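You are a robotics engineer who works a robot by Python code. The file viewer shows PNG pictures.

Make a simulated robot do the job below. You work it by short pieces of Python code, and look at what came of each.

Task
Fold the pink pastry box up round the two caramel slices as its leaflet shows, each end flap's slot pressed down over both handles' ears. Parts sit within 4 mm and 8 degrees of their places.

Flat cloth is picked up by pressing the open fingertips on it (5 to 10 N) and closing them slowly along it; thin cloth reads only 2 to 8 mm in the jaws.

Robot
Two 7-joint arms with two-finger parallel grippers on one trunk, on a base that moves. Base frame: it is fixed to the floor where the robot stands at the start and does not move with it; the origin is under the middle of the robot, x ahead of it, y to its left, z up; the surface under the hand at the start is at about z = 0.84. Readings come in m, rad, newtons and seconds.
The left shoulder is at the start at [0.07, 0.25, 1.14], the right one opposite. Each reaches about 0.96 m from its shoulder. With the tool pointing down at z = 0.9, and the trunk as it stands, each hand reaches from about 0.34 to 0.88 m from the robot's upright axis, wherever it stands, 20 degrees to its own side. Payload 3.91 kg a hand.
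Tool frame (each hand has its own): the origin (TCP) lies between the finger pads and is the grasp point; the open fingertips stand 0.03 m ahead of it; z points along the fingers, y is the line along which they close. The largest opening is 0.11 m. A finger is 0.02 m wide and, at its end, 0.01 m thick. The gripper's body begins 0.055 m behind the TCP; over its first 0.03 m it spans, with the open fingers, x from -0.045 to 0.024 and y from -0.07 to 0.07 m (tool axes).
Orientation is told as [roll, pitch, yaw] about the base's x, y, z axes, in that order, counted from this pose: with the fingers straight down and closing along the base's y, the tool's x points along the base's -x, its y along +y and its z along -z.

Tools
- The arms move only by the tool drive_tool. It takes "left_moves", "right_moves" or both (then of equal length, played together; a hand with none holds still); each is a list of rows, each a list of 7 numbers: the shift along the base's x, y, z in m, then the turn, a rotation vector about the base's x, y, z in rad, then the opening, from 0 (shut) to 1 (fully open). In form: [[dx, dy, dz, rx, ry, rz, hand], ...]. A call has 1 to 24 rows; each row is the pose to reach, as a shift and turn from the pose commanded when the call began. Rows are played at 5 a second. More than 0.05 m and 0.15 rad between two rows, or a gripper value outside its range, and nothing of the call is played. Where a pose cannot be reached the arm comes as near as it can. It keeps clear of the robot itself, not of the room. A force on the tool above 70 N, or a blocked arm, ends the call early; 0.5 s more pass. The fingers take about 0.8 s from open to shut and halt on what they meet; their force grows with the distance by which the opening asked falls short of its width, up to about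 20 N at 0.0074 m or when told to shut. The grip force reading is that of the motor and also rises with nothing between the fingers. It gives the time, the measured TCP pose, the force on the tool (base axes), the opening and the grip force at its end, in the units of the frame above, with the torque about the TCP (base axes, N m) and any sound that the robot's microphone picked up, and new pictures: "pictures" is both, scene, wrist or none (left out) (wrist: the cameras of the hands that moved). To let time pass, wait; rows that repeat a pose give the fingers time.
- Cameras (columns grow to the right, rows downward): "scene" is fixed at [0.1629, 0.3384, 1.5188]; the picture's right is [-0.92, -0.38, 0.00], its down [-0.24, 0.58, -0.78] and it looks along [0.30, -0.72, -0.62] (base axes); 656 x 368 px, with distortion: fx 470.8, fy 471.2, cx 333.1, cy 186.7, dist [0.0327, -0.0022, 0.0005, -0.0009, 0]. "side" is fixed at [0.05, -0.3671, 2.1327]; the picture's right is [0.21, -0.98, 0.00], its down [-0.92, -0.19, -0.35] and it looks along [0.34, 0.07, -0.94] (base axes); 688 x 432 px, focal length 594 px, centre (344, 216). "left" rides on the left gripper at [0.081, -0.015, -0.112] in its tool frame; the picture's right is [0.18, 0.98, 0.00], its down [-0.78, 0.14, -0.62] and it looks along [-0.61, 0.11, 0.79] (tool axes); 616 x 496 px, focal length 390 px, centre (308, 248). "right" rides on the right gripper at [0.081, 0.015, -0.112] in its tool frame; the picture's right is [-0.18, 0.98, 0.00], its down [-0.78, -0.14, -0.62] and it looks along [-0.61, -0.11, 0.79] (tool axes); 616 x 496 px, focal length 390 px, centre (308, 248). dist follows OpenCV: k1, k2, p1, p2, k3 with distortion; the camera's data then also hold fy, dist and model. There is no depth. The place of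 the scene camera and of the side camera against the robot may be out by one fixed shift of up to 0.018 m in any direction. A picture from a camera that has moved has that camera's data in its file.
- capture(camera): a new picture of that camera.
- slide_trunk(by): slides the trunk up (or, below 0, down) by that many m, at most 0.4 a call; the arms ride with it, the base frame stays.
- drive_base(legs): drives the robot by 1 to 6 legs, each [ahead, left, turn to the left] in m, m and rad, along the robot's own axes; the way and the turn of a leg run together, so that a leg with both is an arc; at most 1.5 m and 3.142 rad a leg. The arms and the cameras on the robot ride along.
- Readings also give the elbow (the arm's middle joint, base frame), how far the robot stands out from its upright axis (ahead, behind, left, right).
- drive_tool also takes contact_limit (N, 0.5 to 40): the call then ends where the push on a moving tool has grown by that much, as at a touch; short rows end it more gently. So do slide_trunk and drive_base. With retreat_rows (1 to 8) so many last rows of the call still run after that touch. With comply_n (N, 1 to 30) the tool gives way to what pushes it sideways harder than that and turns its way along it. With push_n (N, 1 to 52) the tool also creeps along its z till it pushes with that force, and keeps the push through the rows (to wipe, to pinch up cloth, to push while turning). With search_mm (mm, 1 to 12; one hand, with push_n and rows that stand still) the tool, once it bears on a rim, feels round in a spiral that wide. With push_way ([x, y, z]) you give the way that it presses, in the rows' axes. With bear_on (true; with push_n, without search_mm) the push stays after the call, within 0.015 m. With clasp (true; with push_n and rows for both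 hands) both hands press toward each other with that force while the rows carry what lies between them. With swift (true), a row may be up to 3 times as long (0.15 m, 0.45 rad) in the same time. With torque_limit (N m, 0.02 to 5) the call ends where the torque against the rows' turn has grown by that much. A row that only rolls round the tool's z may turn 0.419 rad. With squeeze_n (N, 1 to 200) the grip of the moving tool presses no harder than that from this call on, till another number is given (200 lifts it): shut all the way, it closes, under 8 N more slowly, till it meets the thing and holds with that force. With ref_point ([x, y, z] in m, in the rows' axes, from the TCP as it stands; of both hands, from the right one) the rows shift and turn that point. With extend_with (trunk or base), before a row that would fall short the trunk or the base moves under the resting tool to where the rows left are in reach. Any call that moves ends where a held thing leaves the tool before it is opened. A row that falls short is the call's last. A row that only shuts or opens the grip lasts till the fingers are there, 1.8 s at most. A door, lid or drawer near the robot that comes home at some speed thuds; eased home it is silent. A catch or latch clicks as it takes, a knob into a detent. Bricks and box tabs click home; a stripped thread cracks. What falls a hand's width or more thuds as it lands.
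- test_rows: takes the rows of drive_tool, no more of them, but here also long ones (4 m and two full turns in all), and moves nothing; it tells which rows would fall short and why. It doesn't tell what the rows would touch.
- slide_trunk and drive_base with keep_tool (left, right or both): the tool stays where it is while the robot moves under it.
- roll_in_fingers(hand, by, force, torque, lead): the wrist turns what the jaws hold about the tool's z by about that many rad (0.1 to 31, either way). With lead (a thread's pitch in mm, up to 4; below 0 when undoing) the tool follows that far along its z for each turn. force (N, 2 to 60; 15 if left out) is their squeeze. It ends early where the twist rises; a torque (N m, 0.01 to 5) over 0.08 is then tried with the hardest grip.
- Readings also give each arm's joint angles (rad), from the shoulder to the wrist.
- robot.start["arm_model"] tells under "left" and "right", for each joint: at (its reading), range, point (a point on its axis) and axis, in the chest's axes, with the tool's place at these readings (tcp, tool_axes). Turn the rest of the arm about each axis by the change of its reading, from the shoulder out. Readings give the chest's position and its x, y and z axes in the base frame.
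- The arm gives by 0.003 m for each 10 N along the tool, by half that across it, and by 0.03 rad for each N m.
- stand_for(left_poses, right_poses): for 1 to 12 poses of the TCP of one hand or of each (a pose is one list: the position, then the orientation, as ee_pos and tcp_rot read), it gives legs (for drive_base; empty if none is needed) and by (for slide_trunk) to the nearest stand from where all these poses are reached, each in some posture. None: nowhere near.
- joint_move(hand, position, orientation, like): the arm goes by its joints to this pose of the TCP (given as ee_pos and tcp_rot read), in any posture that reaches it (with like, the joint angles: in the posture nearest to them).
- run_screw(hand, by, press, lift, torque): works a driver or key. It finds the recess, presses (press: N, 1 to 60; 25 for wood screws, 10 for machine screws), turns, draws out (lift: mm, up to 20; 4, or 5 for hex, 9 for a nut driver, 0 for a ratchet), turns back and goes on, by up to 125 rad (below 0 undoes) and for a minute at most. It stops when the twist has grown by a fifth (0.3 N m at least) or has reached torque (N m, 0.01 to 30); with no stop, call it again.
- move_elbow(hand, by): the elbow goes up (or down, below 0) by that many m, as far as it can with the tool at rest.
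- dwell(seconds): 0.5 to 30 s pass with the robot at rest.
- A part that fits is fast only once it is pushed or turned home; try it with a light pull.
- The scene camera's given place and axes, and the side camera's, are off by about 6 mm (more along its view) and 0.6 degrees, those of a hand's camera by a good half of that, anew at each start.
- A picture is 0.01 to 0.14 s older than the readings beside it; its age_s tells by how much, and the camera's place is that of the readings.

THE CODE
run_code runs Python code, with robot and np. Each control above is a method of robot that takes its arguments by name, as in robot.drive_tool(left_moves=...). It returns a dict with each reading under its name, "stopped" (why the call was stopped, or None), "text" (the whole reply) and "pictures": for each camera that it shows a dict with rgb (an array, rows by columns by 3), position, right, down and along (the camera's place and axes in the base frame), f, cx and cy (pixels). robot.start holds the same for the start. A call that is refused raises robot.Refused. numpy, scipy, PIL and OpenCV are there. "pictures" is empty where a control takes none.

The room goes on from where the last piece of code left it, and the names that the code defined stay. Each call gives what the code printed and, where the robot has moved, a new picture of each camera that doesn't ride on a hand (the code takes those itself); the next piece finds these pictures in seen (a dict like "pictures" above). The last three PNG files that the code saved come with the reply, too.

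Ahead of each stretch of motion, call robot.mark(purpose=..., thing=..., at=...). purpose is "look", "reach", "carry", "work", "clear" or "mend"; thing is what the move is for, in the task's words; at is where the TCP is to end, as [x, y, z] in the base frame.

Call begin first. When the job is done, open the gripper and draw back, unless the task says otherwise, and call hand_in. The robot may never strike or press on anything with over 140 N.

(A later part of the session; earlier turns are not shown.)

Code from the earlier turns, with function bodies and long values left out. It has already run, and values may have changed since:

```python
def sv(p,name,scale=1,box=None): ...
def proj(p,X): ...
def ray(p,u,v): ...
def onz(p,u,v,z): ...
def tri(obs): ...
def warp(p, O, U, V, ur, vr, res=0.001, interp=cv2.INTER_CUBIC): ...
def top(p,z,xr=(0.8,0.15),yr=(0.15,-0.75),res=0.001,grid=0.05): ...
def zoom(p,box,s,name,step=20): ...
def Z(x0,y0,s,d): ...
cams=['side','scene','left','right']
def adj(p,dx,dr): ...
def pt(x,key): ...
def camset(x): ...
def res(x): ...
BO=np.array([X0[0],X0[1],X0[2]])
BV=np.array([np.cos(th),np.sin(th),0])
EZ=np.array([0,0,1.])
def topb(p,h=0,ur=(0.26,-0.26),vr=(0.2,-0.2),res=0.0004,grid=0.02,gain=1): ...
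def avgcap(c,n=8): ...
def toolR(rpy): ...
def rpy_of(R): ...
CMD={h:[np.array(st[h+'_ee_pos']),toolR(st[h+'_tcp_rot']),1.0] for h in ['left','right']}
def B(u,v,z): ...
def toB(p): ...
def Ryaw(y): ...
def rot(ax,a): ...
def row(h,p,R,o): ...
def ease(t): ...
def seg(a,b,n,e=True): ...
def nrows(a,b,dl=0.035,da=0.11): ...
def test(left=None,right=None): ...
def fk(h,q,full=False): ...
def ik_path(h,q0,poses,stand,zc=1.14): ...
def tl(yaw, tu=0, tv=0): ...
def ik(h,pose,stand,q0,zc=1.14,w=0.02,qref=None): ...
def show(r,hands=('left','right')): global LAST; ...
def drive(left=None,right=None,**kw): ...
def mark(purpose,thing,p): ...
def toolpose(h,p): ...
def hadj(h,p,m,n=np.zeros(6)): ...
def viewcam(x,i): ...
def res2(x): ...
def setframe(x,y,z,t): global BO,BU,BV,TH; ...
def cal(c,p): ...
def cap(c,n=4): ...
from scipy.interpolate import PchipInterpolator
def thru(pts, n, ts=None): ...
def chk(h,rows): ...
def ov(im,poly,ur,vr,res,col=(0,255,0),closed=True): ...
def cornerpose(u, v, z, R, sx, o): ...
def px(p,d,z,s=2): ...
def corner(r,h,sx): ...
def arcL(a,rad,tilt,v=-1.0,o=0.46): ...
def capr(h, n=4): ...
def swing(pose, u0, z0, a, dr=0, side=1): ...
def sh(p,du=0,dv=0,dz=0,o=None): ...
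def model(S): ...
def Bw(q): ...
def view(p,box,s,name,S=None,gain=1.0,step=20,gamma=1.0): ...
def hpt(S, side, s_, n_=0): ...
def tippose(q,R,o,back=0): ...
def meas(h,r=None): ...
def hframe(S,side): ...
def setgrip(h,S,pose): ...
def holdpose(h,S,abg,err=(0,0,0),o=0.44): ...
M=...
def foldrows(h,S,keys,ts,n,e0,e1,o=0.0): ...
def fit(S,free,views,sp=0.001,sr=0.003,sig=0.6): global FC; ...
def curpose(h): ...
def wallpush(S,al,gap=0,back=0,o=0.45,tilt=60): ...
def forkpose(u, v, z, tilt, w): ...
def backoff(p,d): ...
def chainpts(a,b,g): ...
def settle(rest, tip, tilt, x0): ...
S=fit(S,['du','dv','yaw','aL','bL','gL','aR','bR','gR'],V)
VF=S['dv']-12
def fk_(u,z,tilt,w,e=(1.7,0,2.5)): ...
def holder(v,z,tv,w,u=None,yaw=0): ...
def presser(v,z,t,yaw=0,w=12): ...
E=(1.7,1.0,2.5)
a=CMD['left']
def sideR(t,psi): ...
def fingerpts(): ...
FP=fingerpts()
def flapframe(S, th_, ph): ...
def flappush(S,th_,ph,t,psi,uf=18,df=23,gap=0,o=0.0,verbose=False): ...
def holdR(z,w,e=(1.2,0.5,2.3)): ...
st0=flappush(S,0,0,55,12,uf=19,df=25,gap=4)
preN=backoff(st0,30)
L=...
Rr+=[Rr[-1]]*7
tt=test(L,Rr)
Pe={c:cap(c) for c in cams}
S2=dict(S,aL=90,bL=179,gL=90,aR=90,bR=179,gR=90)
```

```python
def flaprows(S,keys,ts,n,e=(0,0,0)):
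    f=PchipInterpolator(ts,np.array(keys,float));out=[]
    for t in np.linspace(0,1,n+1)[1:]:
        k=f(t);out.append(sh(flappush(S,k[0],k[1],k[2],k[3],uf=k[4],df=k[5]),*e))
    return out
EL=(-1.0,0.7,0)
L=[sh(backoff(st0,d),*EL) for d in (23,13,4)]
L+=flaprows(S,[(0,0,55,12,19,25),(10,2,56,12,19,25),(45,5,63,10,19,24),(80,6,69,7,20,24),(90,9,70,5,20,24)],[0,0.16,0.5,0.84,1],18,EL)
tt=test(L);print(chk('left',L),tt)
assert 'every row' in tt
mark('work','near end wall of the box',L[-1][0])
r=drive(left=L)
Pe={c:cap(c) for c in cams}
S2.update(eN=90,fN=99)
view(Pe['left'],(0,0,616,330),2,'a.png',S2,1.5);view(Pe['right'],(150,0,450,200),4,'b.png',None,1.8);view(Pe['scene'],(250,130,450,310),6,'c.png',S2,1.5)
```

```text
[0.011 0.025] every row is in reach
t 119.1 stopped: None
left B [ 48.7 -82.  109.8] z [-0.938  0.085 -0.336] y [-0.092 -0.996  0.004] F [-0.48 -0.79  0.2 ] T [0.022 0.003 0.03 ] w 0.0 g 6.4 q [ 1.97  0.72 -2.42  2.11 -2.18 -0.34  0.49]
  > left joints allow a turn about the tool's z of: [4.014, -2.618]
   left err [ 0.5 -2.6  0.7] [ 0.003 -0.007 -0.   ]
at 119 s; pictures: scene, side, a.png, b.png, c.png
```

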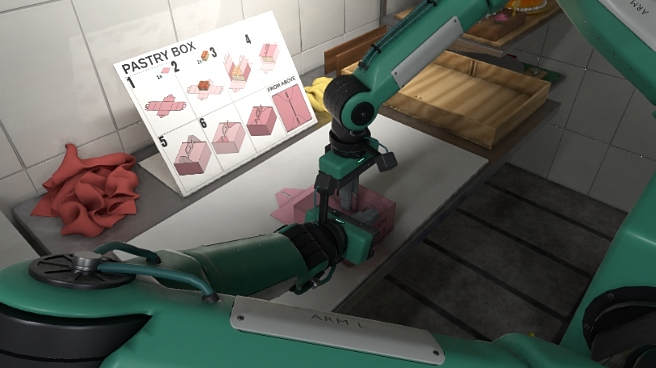

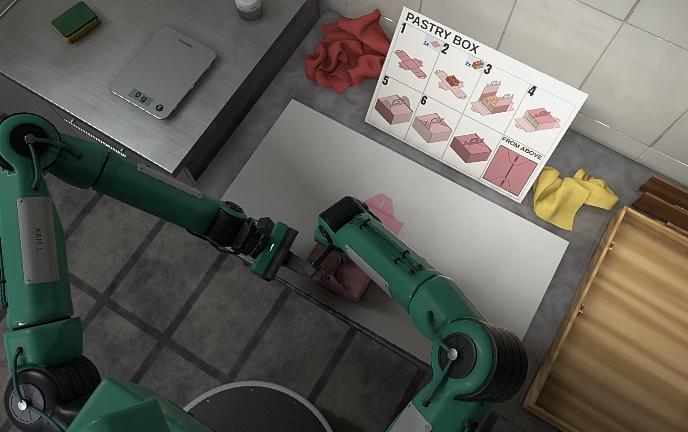

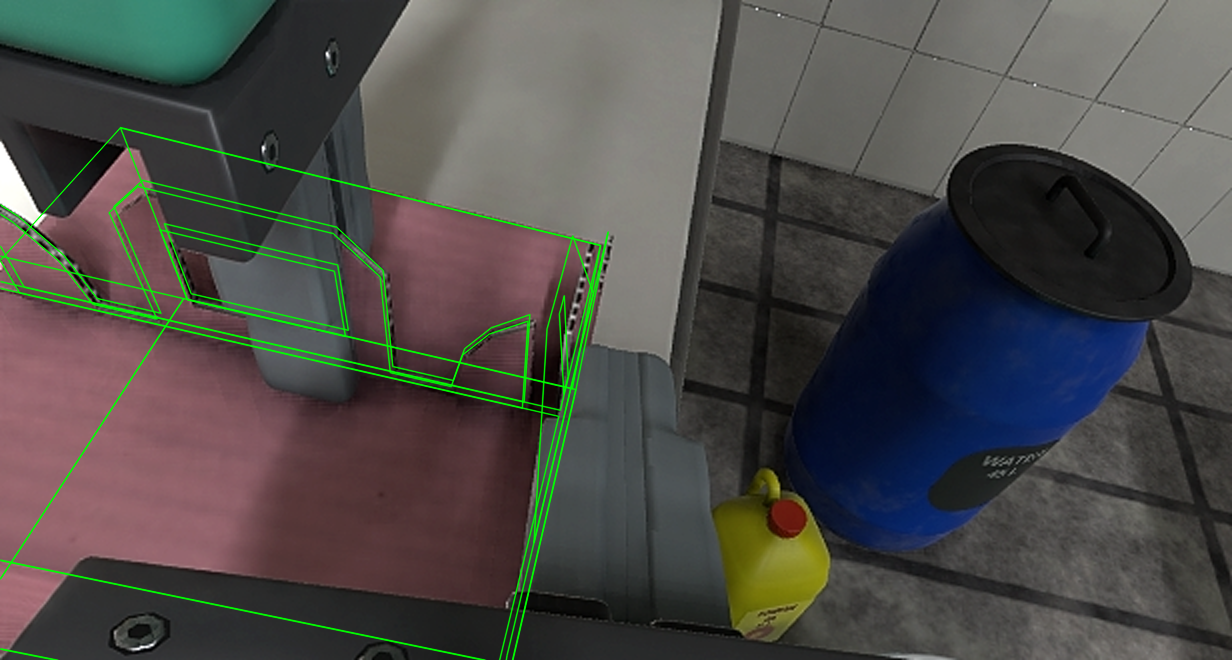

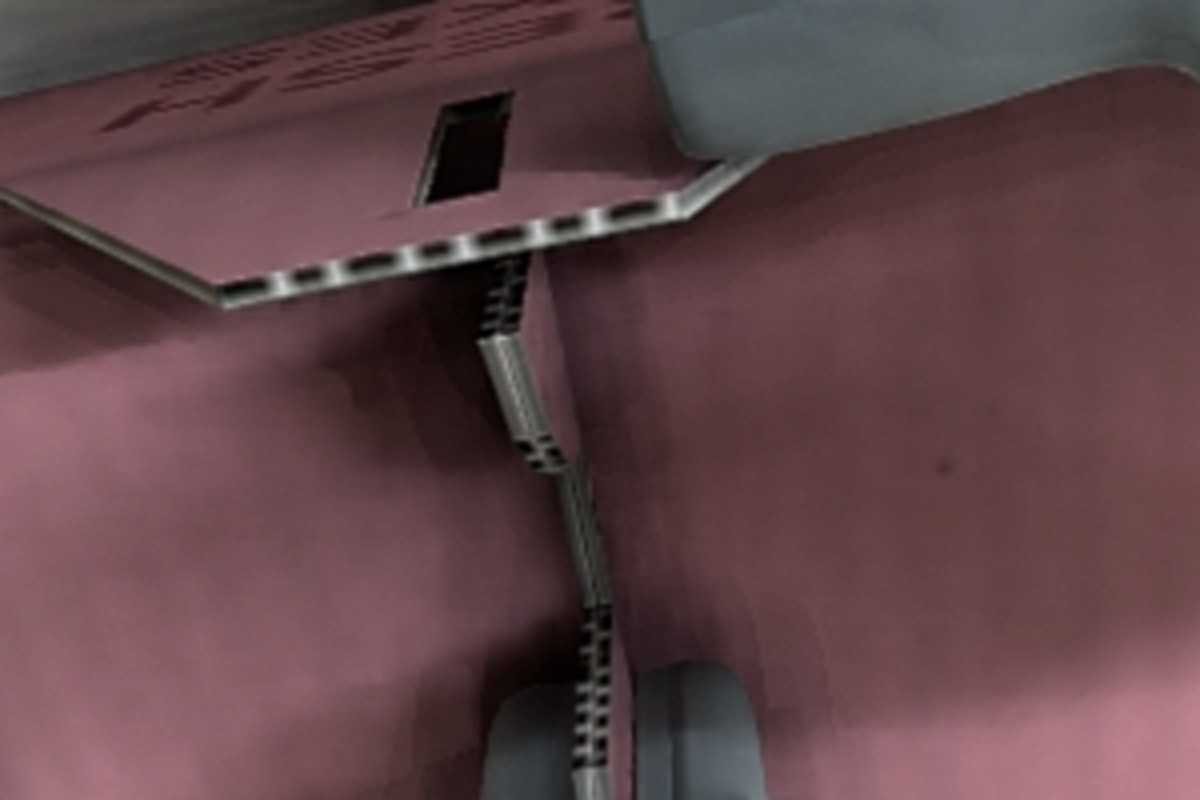

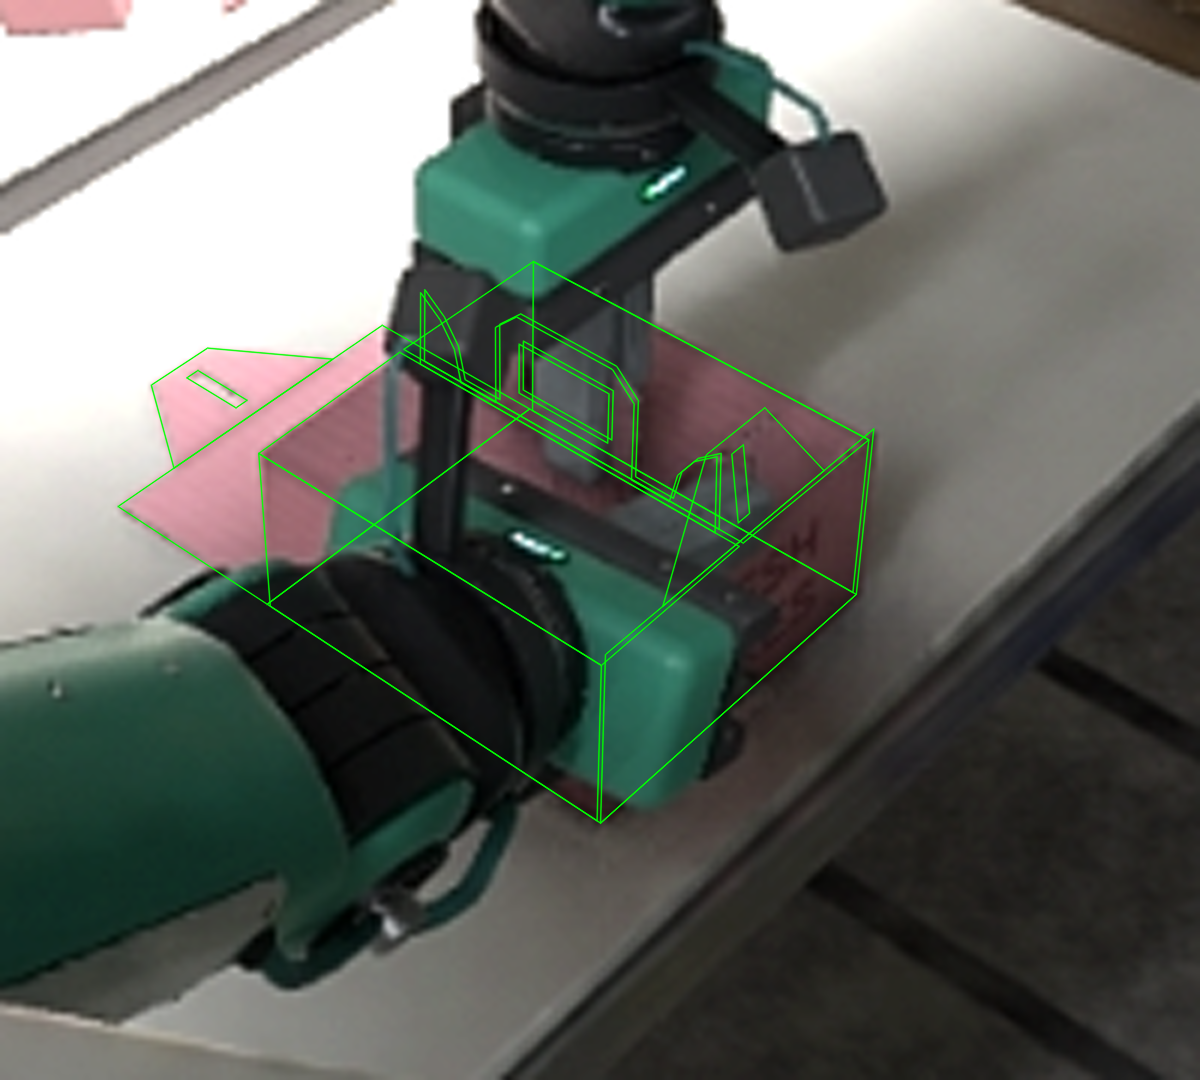

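```python
def pz(p,d,x0,y0,s):
    out={}
    for k,(X,Y,z) in d.items():
        out[k]=toB(onz(p,x0+X/s-.5,y0+Y/s-.5,BO[2]+z/1000));print(k,out[k].round(1))
    return out
o=pz(Pe['right'],{'tip r':(218,297,111),'tip l':(686,207,111),'slot top r':(414,206,104.5),'slot top l':(499,190,104.5),'slot bot r':(440,106,79),'slot bot l':(515,91,79),'ear tip r':(481,342,97.5),'ear tip l':(521,335,97.5),'ear root r':(560,474,69),'ear root l':(585,468,69),'handle r':(573,769,101),'handle l':(607,765,101)},150,0,4)
print(toB(Pe['right']['position']))
view(Pe['left'],(230,90,380,240),8,'a.png',None,2.0)
```

```text
tip r [ -9.9 -65.4 111. ]
tip l [ 18.2 -65.4 111. ]
slot top r [  1.8 -67.1 104.5]
slot top l [  7.1 -67.  104.5]
slot bot r [  1.3 -68.8  79. ]
slot bot l [  6.9 -68.8  79. ]
ear tip r [  3.  -56.8  97.5]
ear tip l [  5.8 -56.8  97.5]
ear root r [  3.4 -37.3  69. ]
ear root l [  5.7 -37.4  69. ]
handle r [  3.1 -24.9 101. ]
handle l [  5.8 -24.8 101. ]
[ 18.4773 -85.0636 209.4089]
at 119 s; pictures: a.png
```

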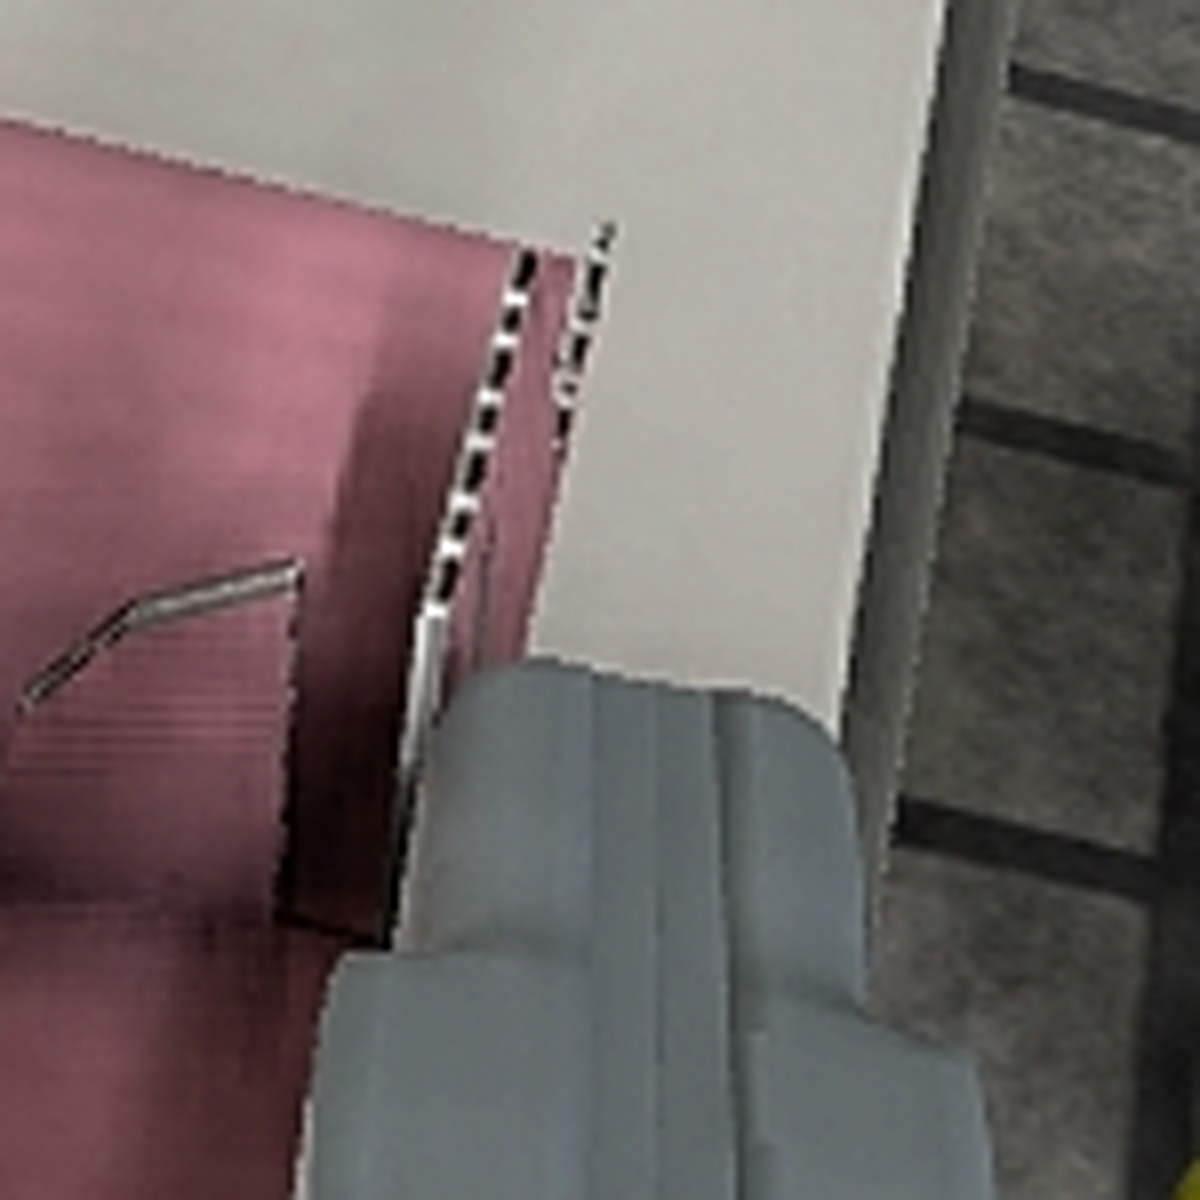

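```python
def flaprows(S,keys,ts,n,e=(0,0,0)):
    f=PchipInterpolator(ts,np.array(keys,float));out=[]
    for t in np.linspace(0,1,n+1)[1:]:
        k=f(t);out.append(sh(flappush(S,k[0],k[1],k[2],k[3],uf=k[4],df=k[5],gap=k[6]),*e))
    return out
S['du']=5.2
EL=(-1.0,2.6,-0.5)
L=flaprows(S,[(90,8,70,5,20,24,0),(90,25,70,5,19.5,25,-1),(90,50,70,5,19,26,-1.5),(90,70,70,5,19,27,-1),(90,84,70,5,19,27,0)],[0,0.25,0.55,0.8,1],11,EL)
tt=test(L);print(chk('left',L),tt)
assert 'every row' in tt
mark('work','near end flap, slot over both ears',L[-1][0])
r=drive(left=L,contact_limit=6)
Pe={c:cap(c) for c in cams}
S2.update(du=5.2,eN=90,fN=174)
view(Pe['left'],(150,50,450,280),4,'a.png',None,1.8);view(Pe['right'],(150,0,450,200),4,'b.png',None,1.8);view(Pe['left'],(0,0,616,330),2,'c.png',S2,1.5)
```

```text
[0.004 0.   ] every row is in reach
t 121.7 stopped: None
left B [ 47.3 -53.9  95.7] z [-0.938  0.085 -0.336] y [-0.092 -0.996  0.003] F [-1.14 -0.56  1.7 ] T [-0.016 -0.047 -0.02 ] w 0.0 g 7.2 q [ 1.92  0.68 -2.4   2.02 -2.25 -0.38  0.56]
  > left joints allow a turn about the tool's z of: [4.014, -2.618]
   left err [ 0.7 -1.   1. ] [ 0.002 -0.007 -0.001]
at 122 s; pictures: scene, side, a.png, b.png, c.png
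```

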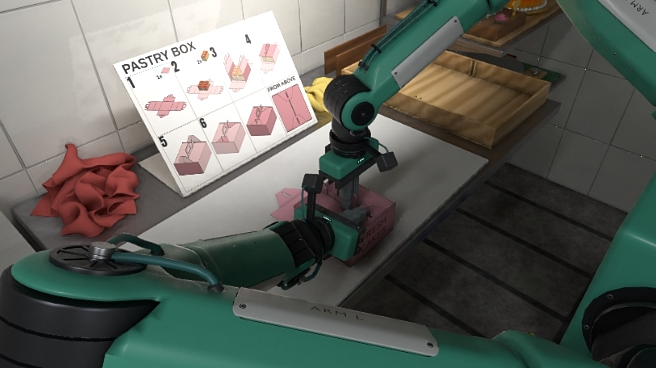

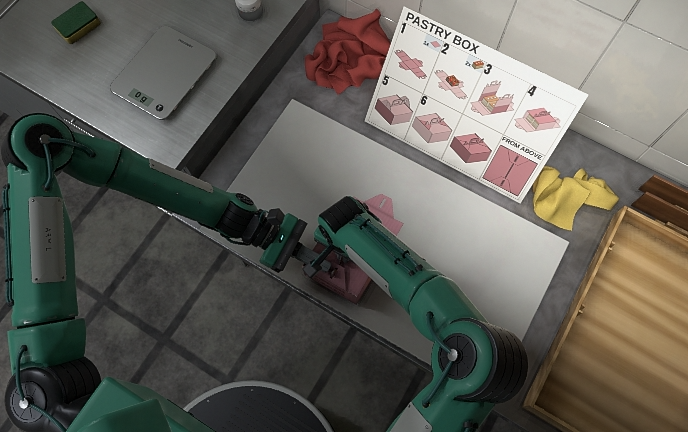

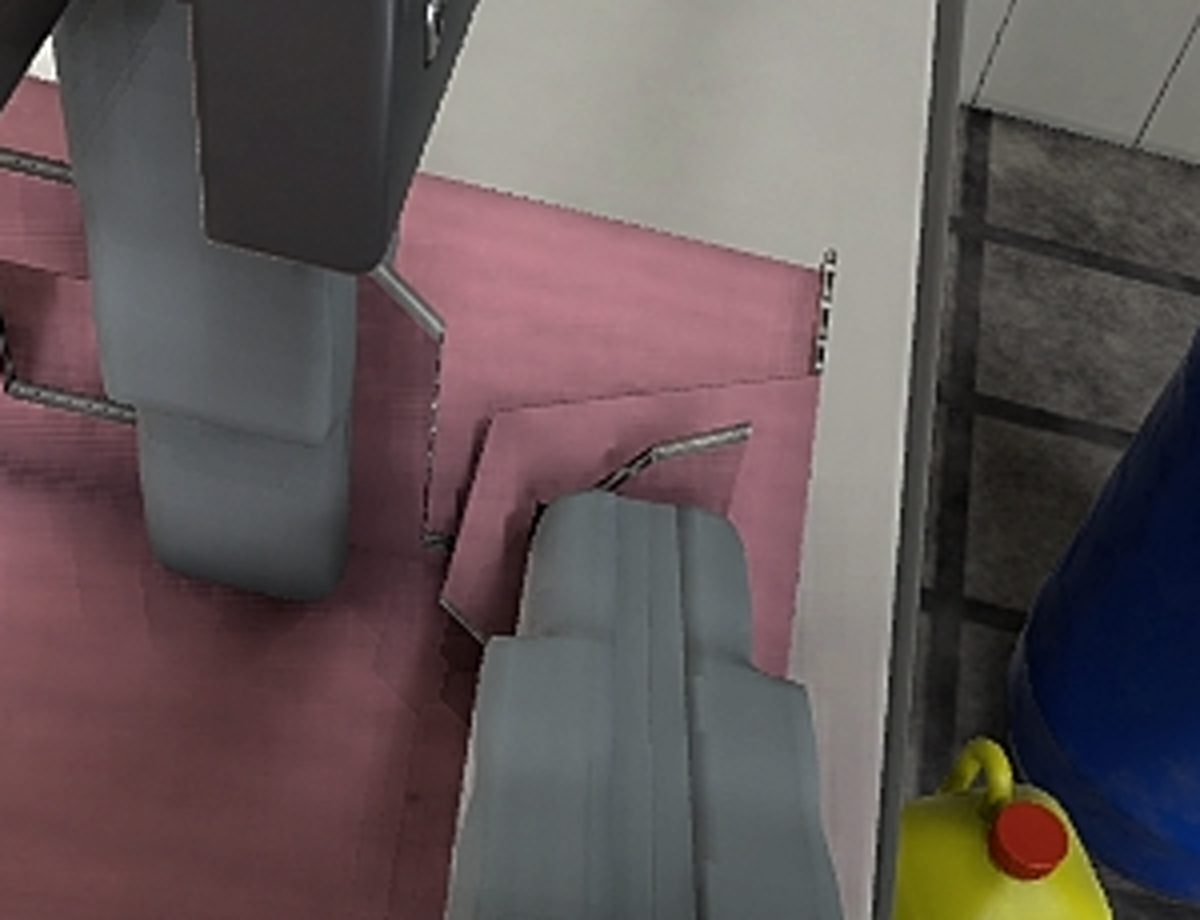

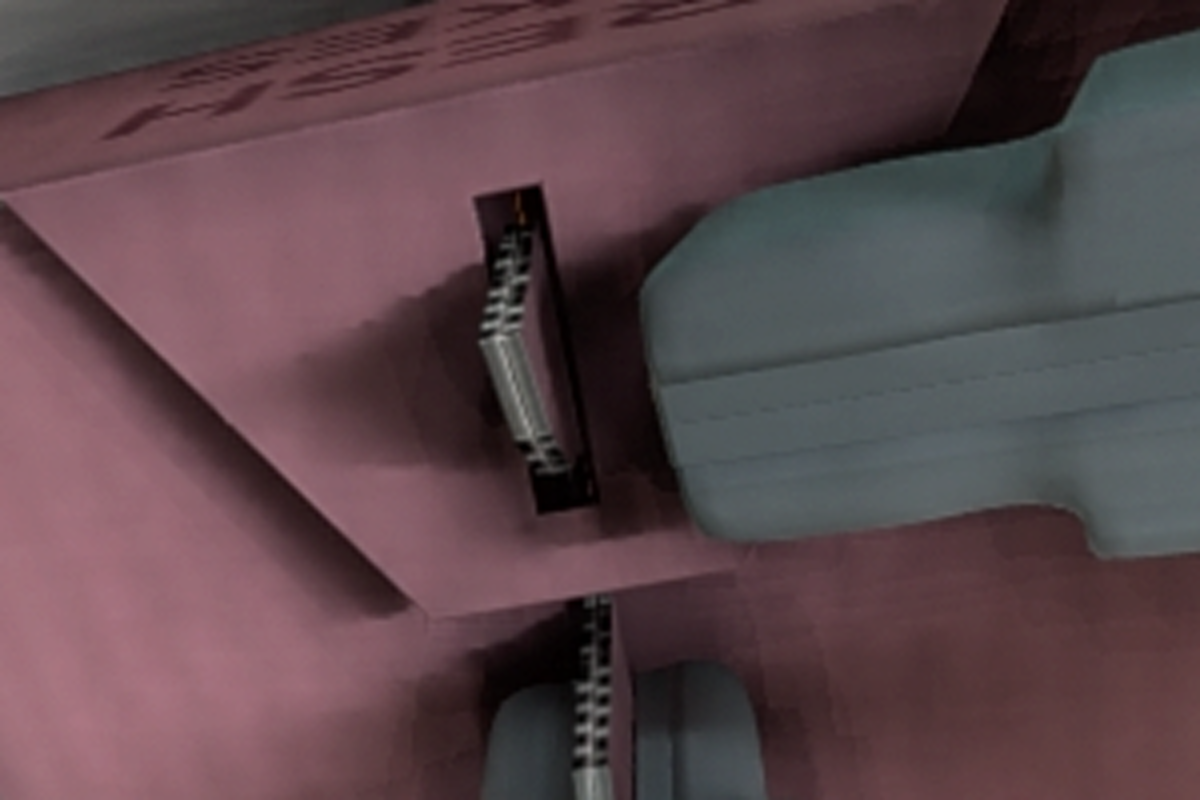

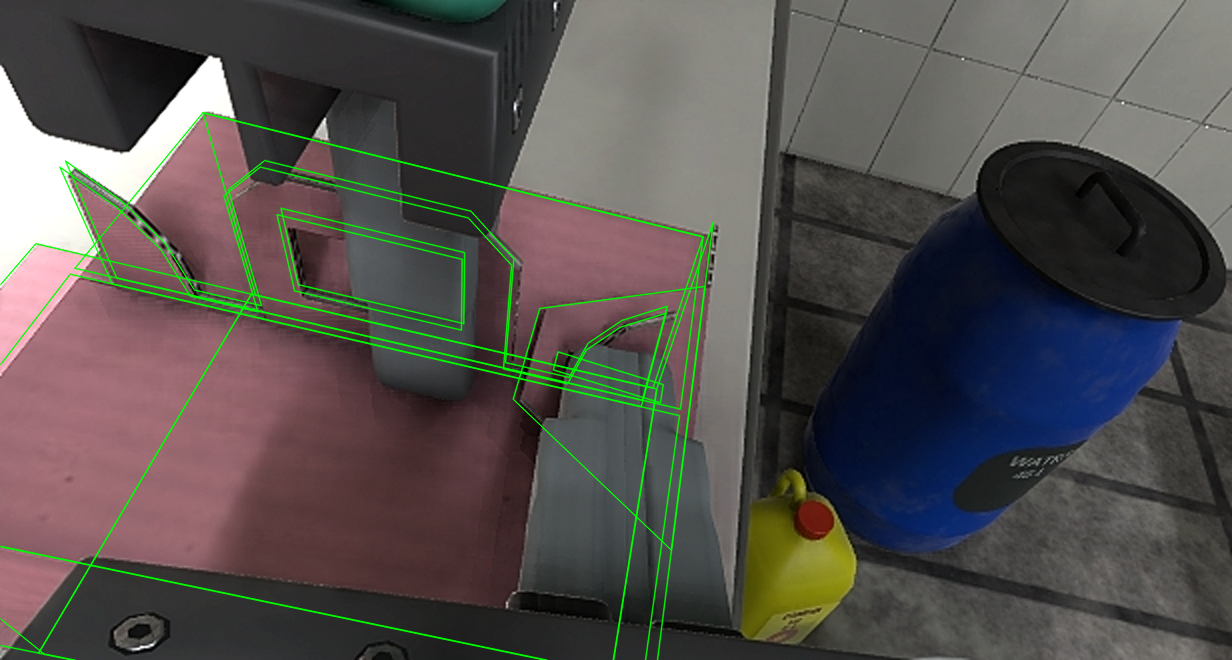

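```python
a=CMD['left']
L=[sh(a,0,0.2*i,-1.0*i) for i in range(1,6)]
mark('work','near end flap, slot over both ears',L[-1][0])
r=drive(left=L,contact_limit=7)
print(r['text'])
Pe={c:cap(c) for c in cams}
view(Pe['left'],(150,50,450,280),4,'a.png',None,1.8);view(Pe['right'],(150,0,450,200),4,'b.png',None,1.8)
```

```text
t 122.8 stopped: None
left B [ 47.5 -52.6  91.7] z [-0.938  0.086 -0.336] y [-0.093 -0.996  0.003] F [-0.16 -0.47  2.3 ] T [ 0.006 -0.076  0.   ] w 0.0 g 6.8 q [ 1.92  0.68 -2.4   2.01 -2.26 -0.39  0.56]
  > left joints allow a turn about the tool's z of: [4.014, -2.618]
   left err [ 1.  -0.7  2. ] [ 0.003 -0.007  0.001]
time: 122.8
left_ee_pos: [0.3656, -0.2256, 0.9448]
left_tcp_rot: [0.01, 1.228, 1.345]
left_contact_force: [-0.5, 0.0, 2.3]
left_wrist_torque: [-0.07, 0.03, 0.0]
left_grip_width: 0.0
left_finger_force: 6.8
left_joint angles: [1.916, 0.681, -2.405, 2.012, -2.257, -0.387, 0.56]
left_elbow: [0.3762, 0.2396, 1.2398]
right_ee_pos: [0.3936, -0.2802, 0.9512]
right_tcp_rot: [-0.001, 0.001, -0.323]
right_contact_force: [1.1, 0.2, 0.4]
right_wrist_torque: [0.0, -0.09, 0.01]
right_grip_width: 0.0029
right_finger_force: 20.4
right_joint angles: [2.096, 0.127, -2.246, 1.665, 2.131, -1.004, 1.178]
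right_elbow: [0.1647, -0.5086, 1.3311]
left joints allow a turn about the tool's z of: [4.014, -2.618]
trunk travel left (down, up): [-0.578, 0.362]
robot x, y, heading: [-0.1372, -0.1041, -0.333]
stands out: [0.614, 0.29, 0.576, 0.357]
chest position: [-0.1328, -0.1023, 1.1428]
chest axes: [[0.9457, -0.3251, -0.0041], [0.3251, 0.9457, -0.0009], [0.0041, -0.0005, 1.0]]
at 123 s; pictures: scene, side, a.png, b.png
```

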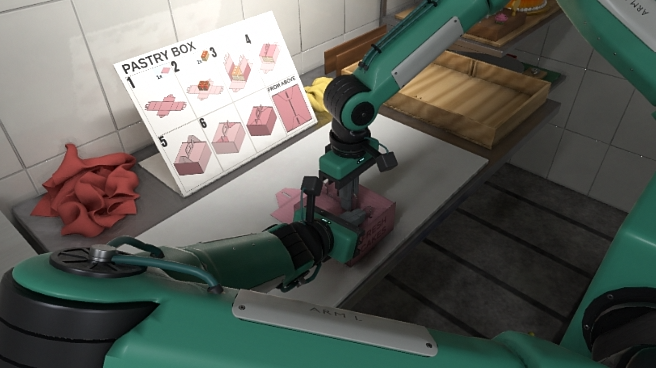

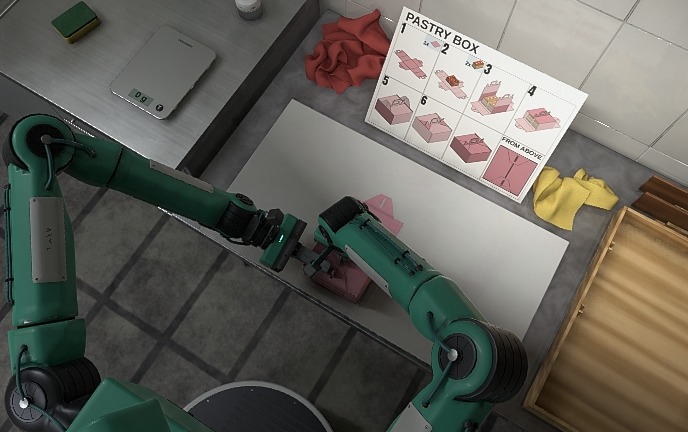

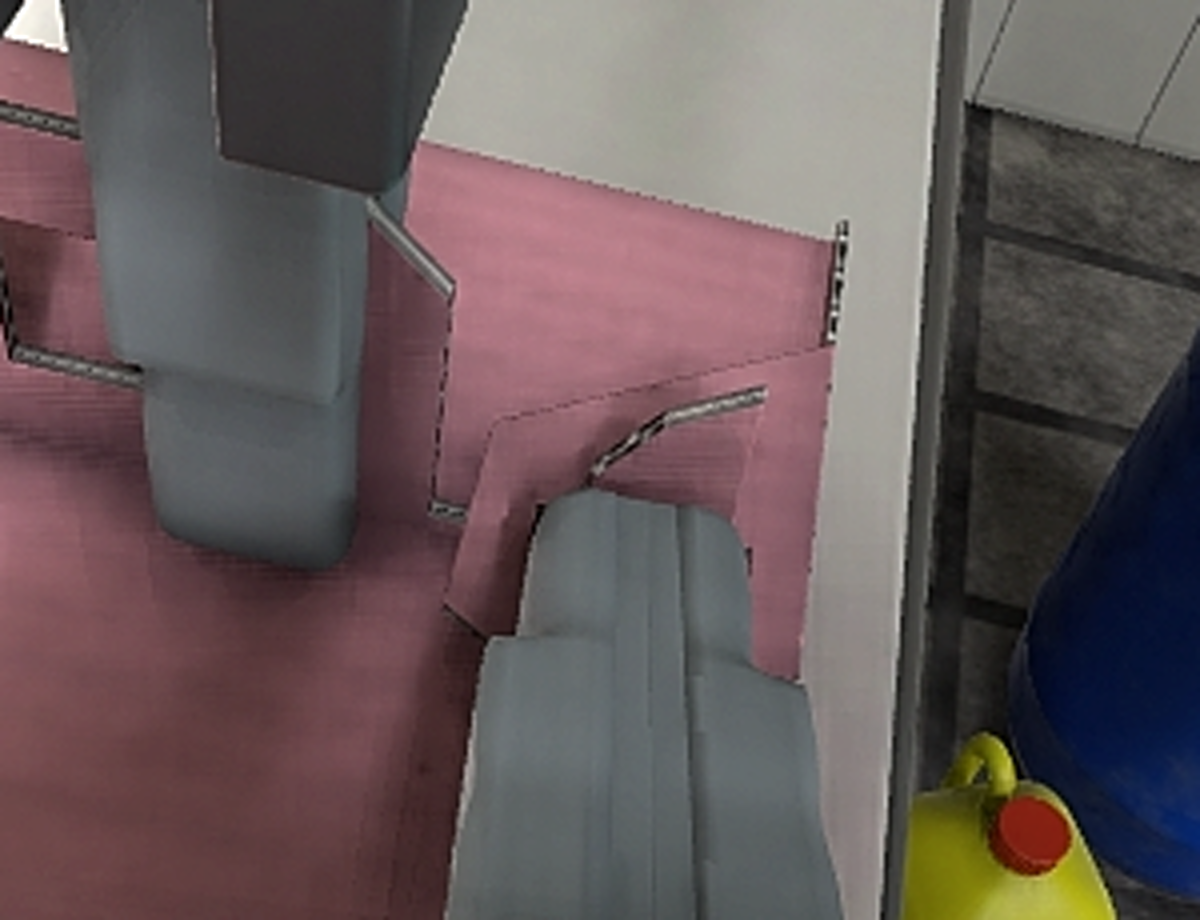

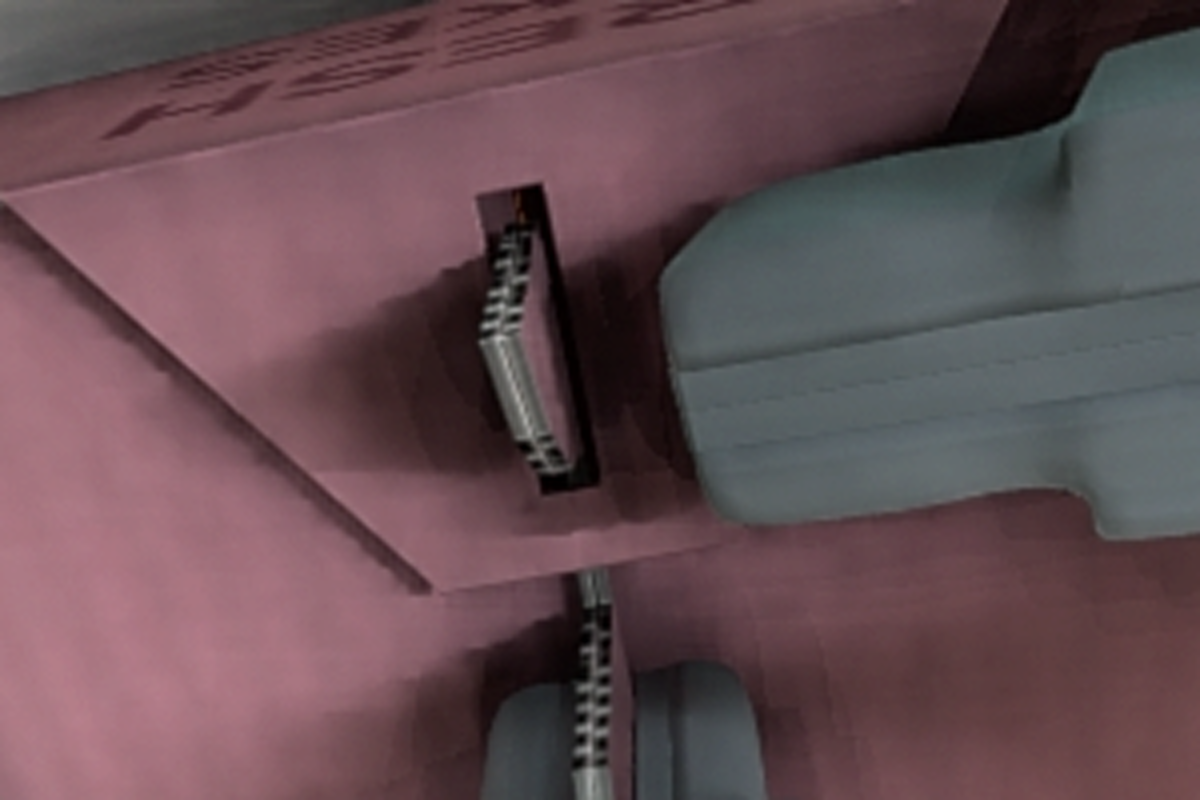

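```python
a=CMD['left']
L=[sh(a,0,0.1*i,-0.6*i) for i in range(1,6)]
L+=[L[-1]]*2
r=drive(left=L,contact_limit=6)
Pe={c:cap(c) for c in cams}
view(Pe['left'],(150,50,450,280),4,'a.png',None,1.8);view(Pe['right'],(150,0,450,200),4,'b.png',None,1.8)
```

```text
t 124.2 stopped: stopped in row 4 (left hand): the force on the tool changed by as much as was asked; the commanded pose now lies on the row's line, as far along as the tool got
left B [ 48.1 -52.2  90.9] z [-0.94   0.085 -0.33 ] y [-0.092 -0.996  0.004] F [-0.07 -0.51  0.6 ] T [-0.009  0.003 -0.02 ] w 0.0 g 7.3 q [ 1.91  0.68 -2.4   2.01 -2.26 -0.39  0.56]
  > left joints allow a turn about the tool's z of: [4.014, -2.618]
  > stopped in row 4 (left hand): the force on the tool changed by as much as was asked; the commanded pose now lies on the row's line, as far along as the tool got
   left err [ 1.6 -0.9  4.2] [ 0.002 -0.014 -0.   ]
at 124 s; pictures: scene, side, a.png, b.png
```

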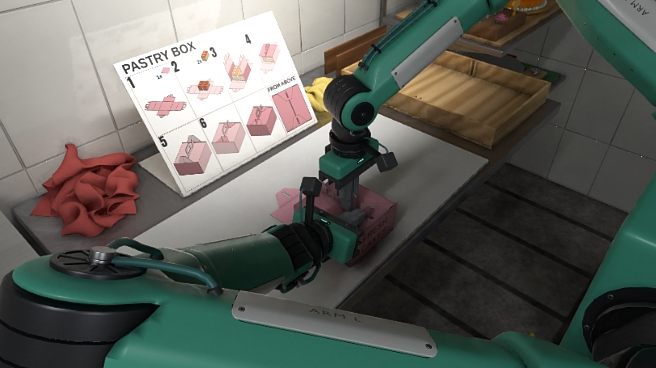

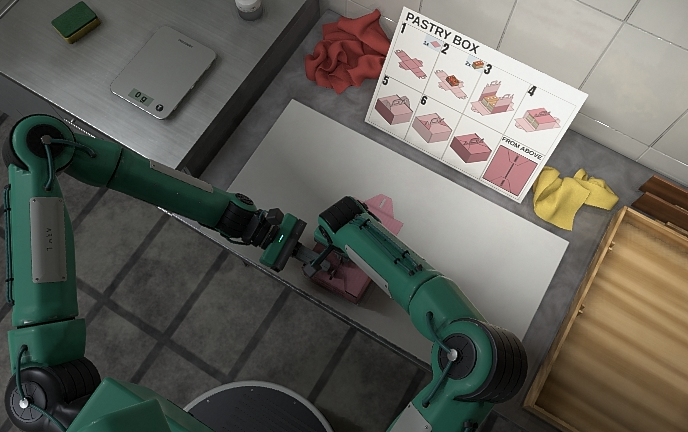

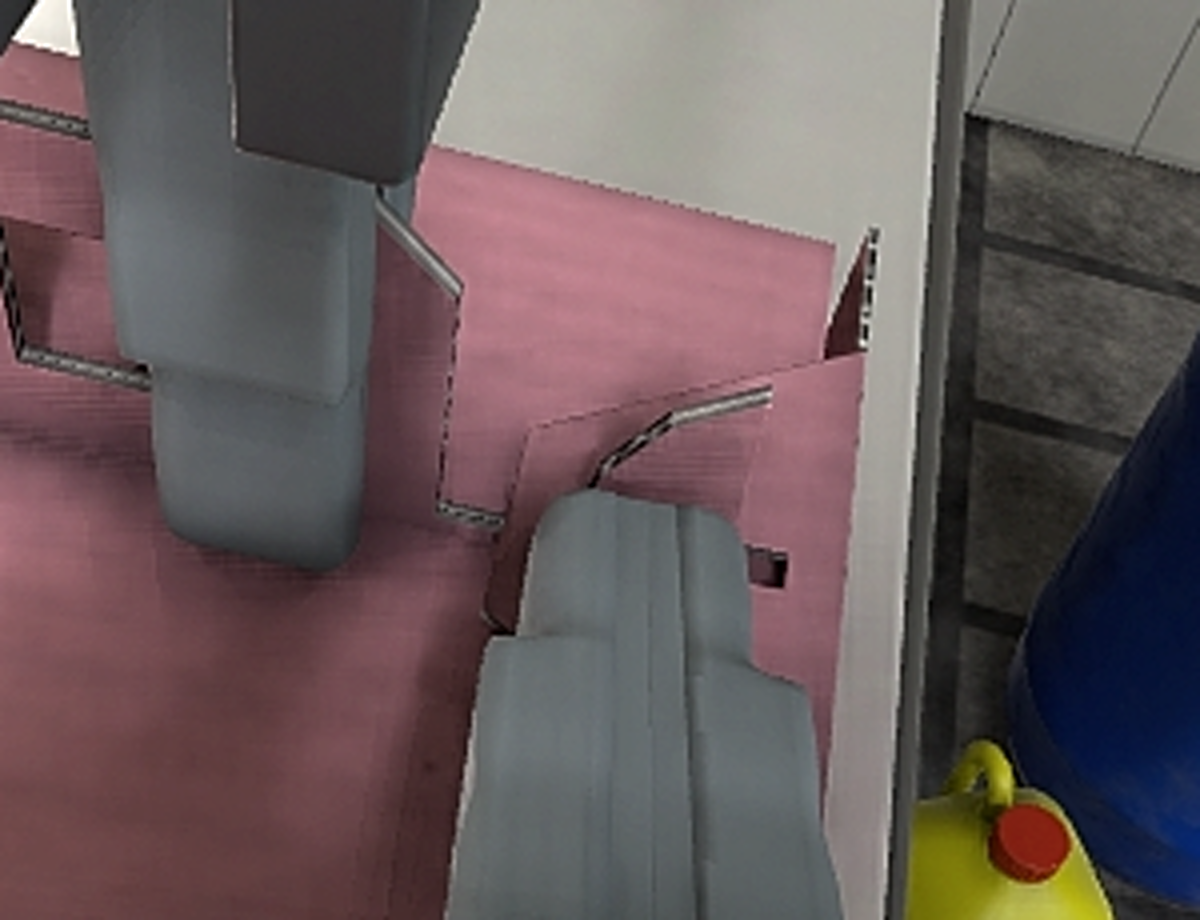

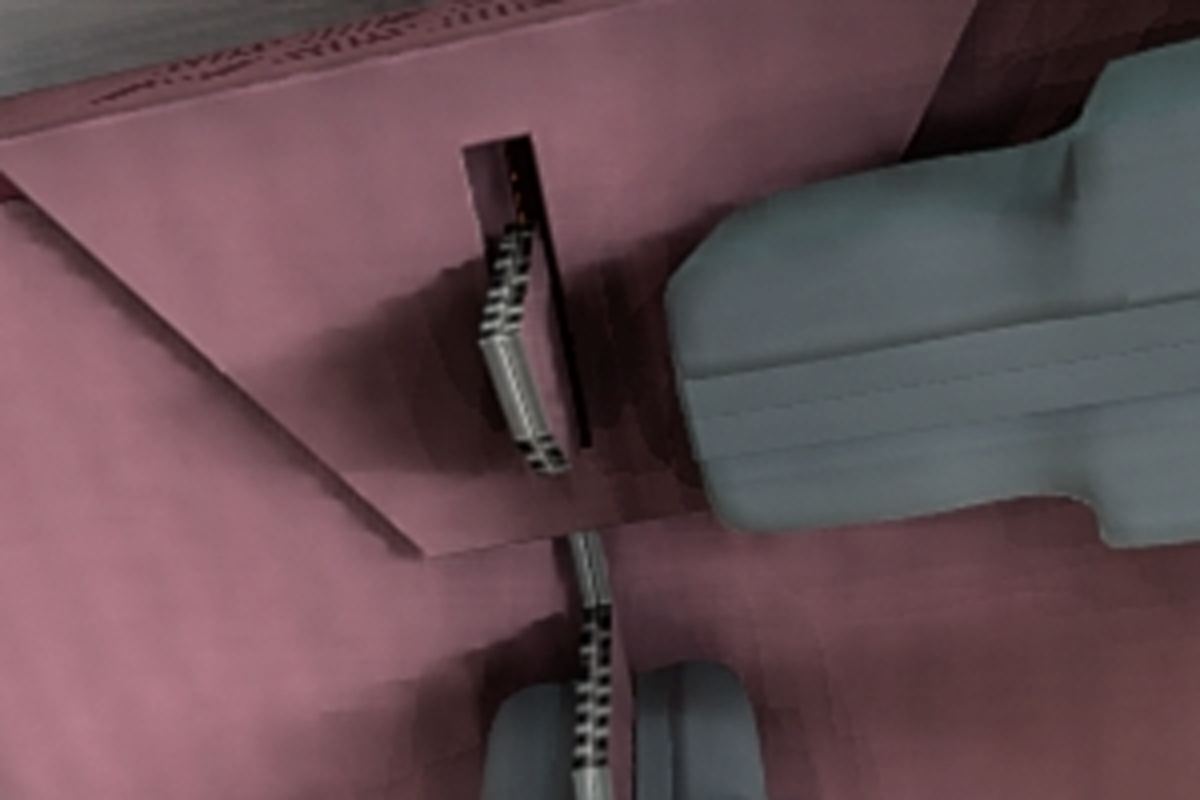

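```python
pz(Pe['right'],{'slot near r':(462,147,73),'slot near l':(530,134,73),'tip r':(425,557,70.5)},150,0,4)
pz(Pe['right'],{'before r':(475,196,73),'before l':(543,183,73)},150,0,4)
a=CMD['left']
L=[sh(a,0,0,d) for d in (1,2.5,4.5,6,6)]
mark('clear','near end flap',L[-1][0])
r=drive(left=L)
Pe={c:cap(c) for c in cams}
view(Pe['left'],(150,50,450,280),4,'a.png',None,1.8);view(Pe['right'],(150,0,450,200),4,'b.png',None,1.8)
```

```text
slot near r [  1.6 -65.3  73. ]
slot near l [  7.  -65.3  73. ]
tip r [-10.2 -32.7  70.5]
before r [  1.8 -61.8  73. ]
before l [  7.3 -61.7  73. ]
t 125.6 stopped: None
left B [ 47.1 -52.9  97.2] z [-0.94   0.084 -0.33 ] y [-0.091 -0.996  0.004] F [-0.25  0.19  0.6 ] T [0.   0.   0.04] w 0.0 g 6.5 q [ 1.93  0.68 -2.41  2.01 -2.26 -0.39  0.57]
  > left joints allow a turn about the tool's z of: [4.014, -2.618]
   left err [-1.1 -0.7  0.3] [ 0.    -0.    -0.001]
at 126 s; pictures: scene, side, a.png, b.png
```

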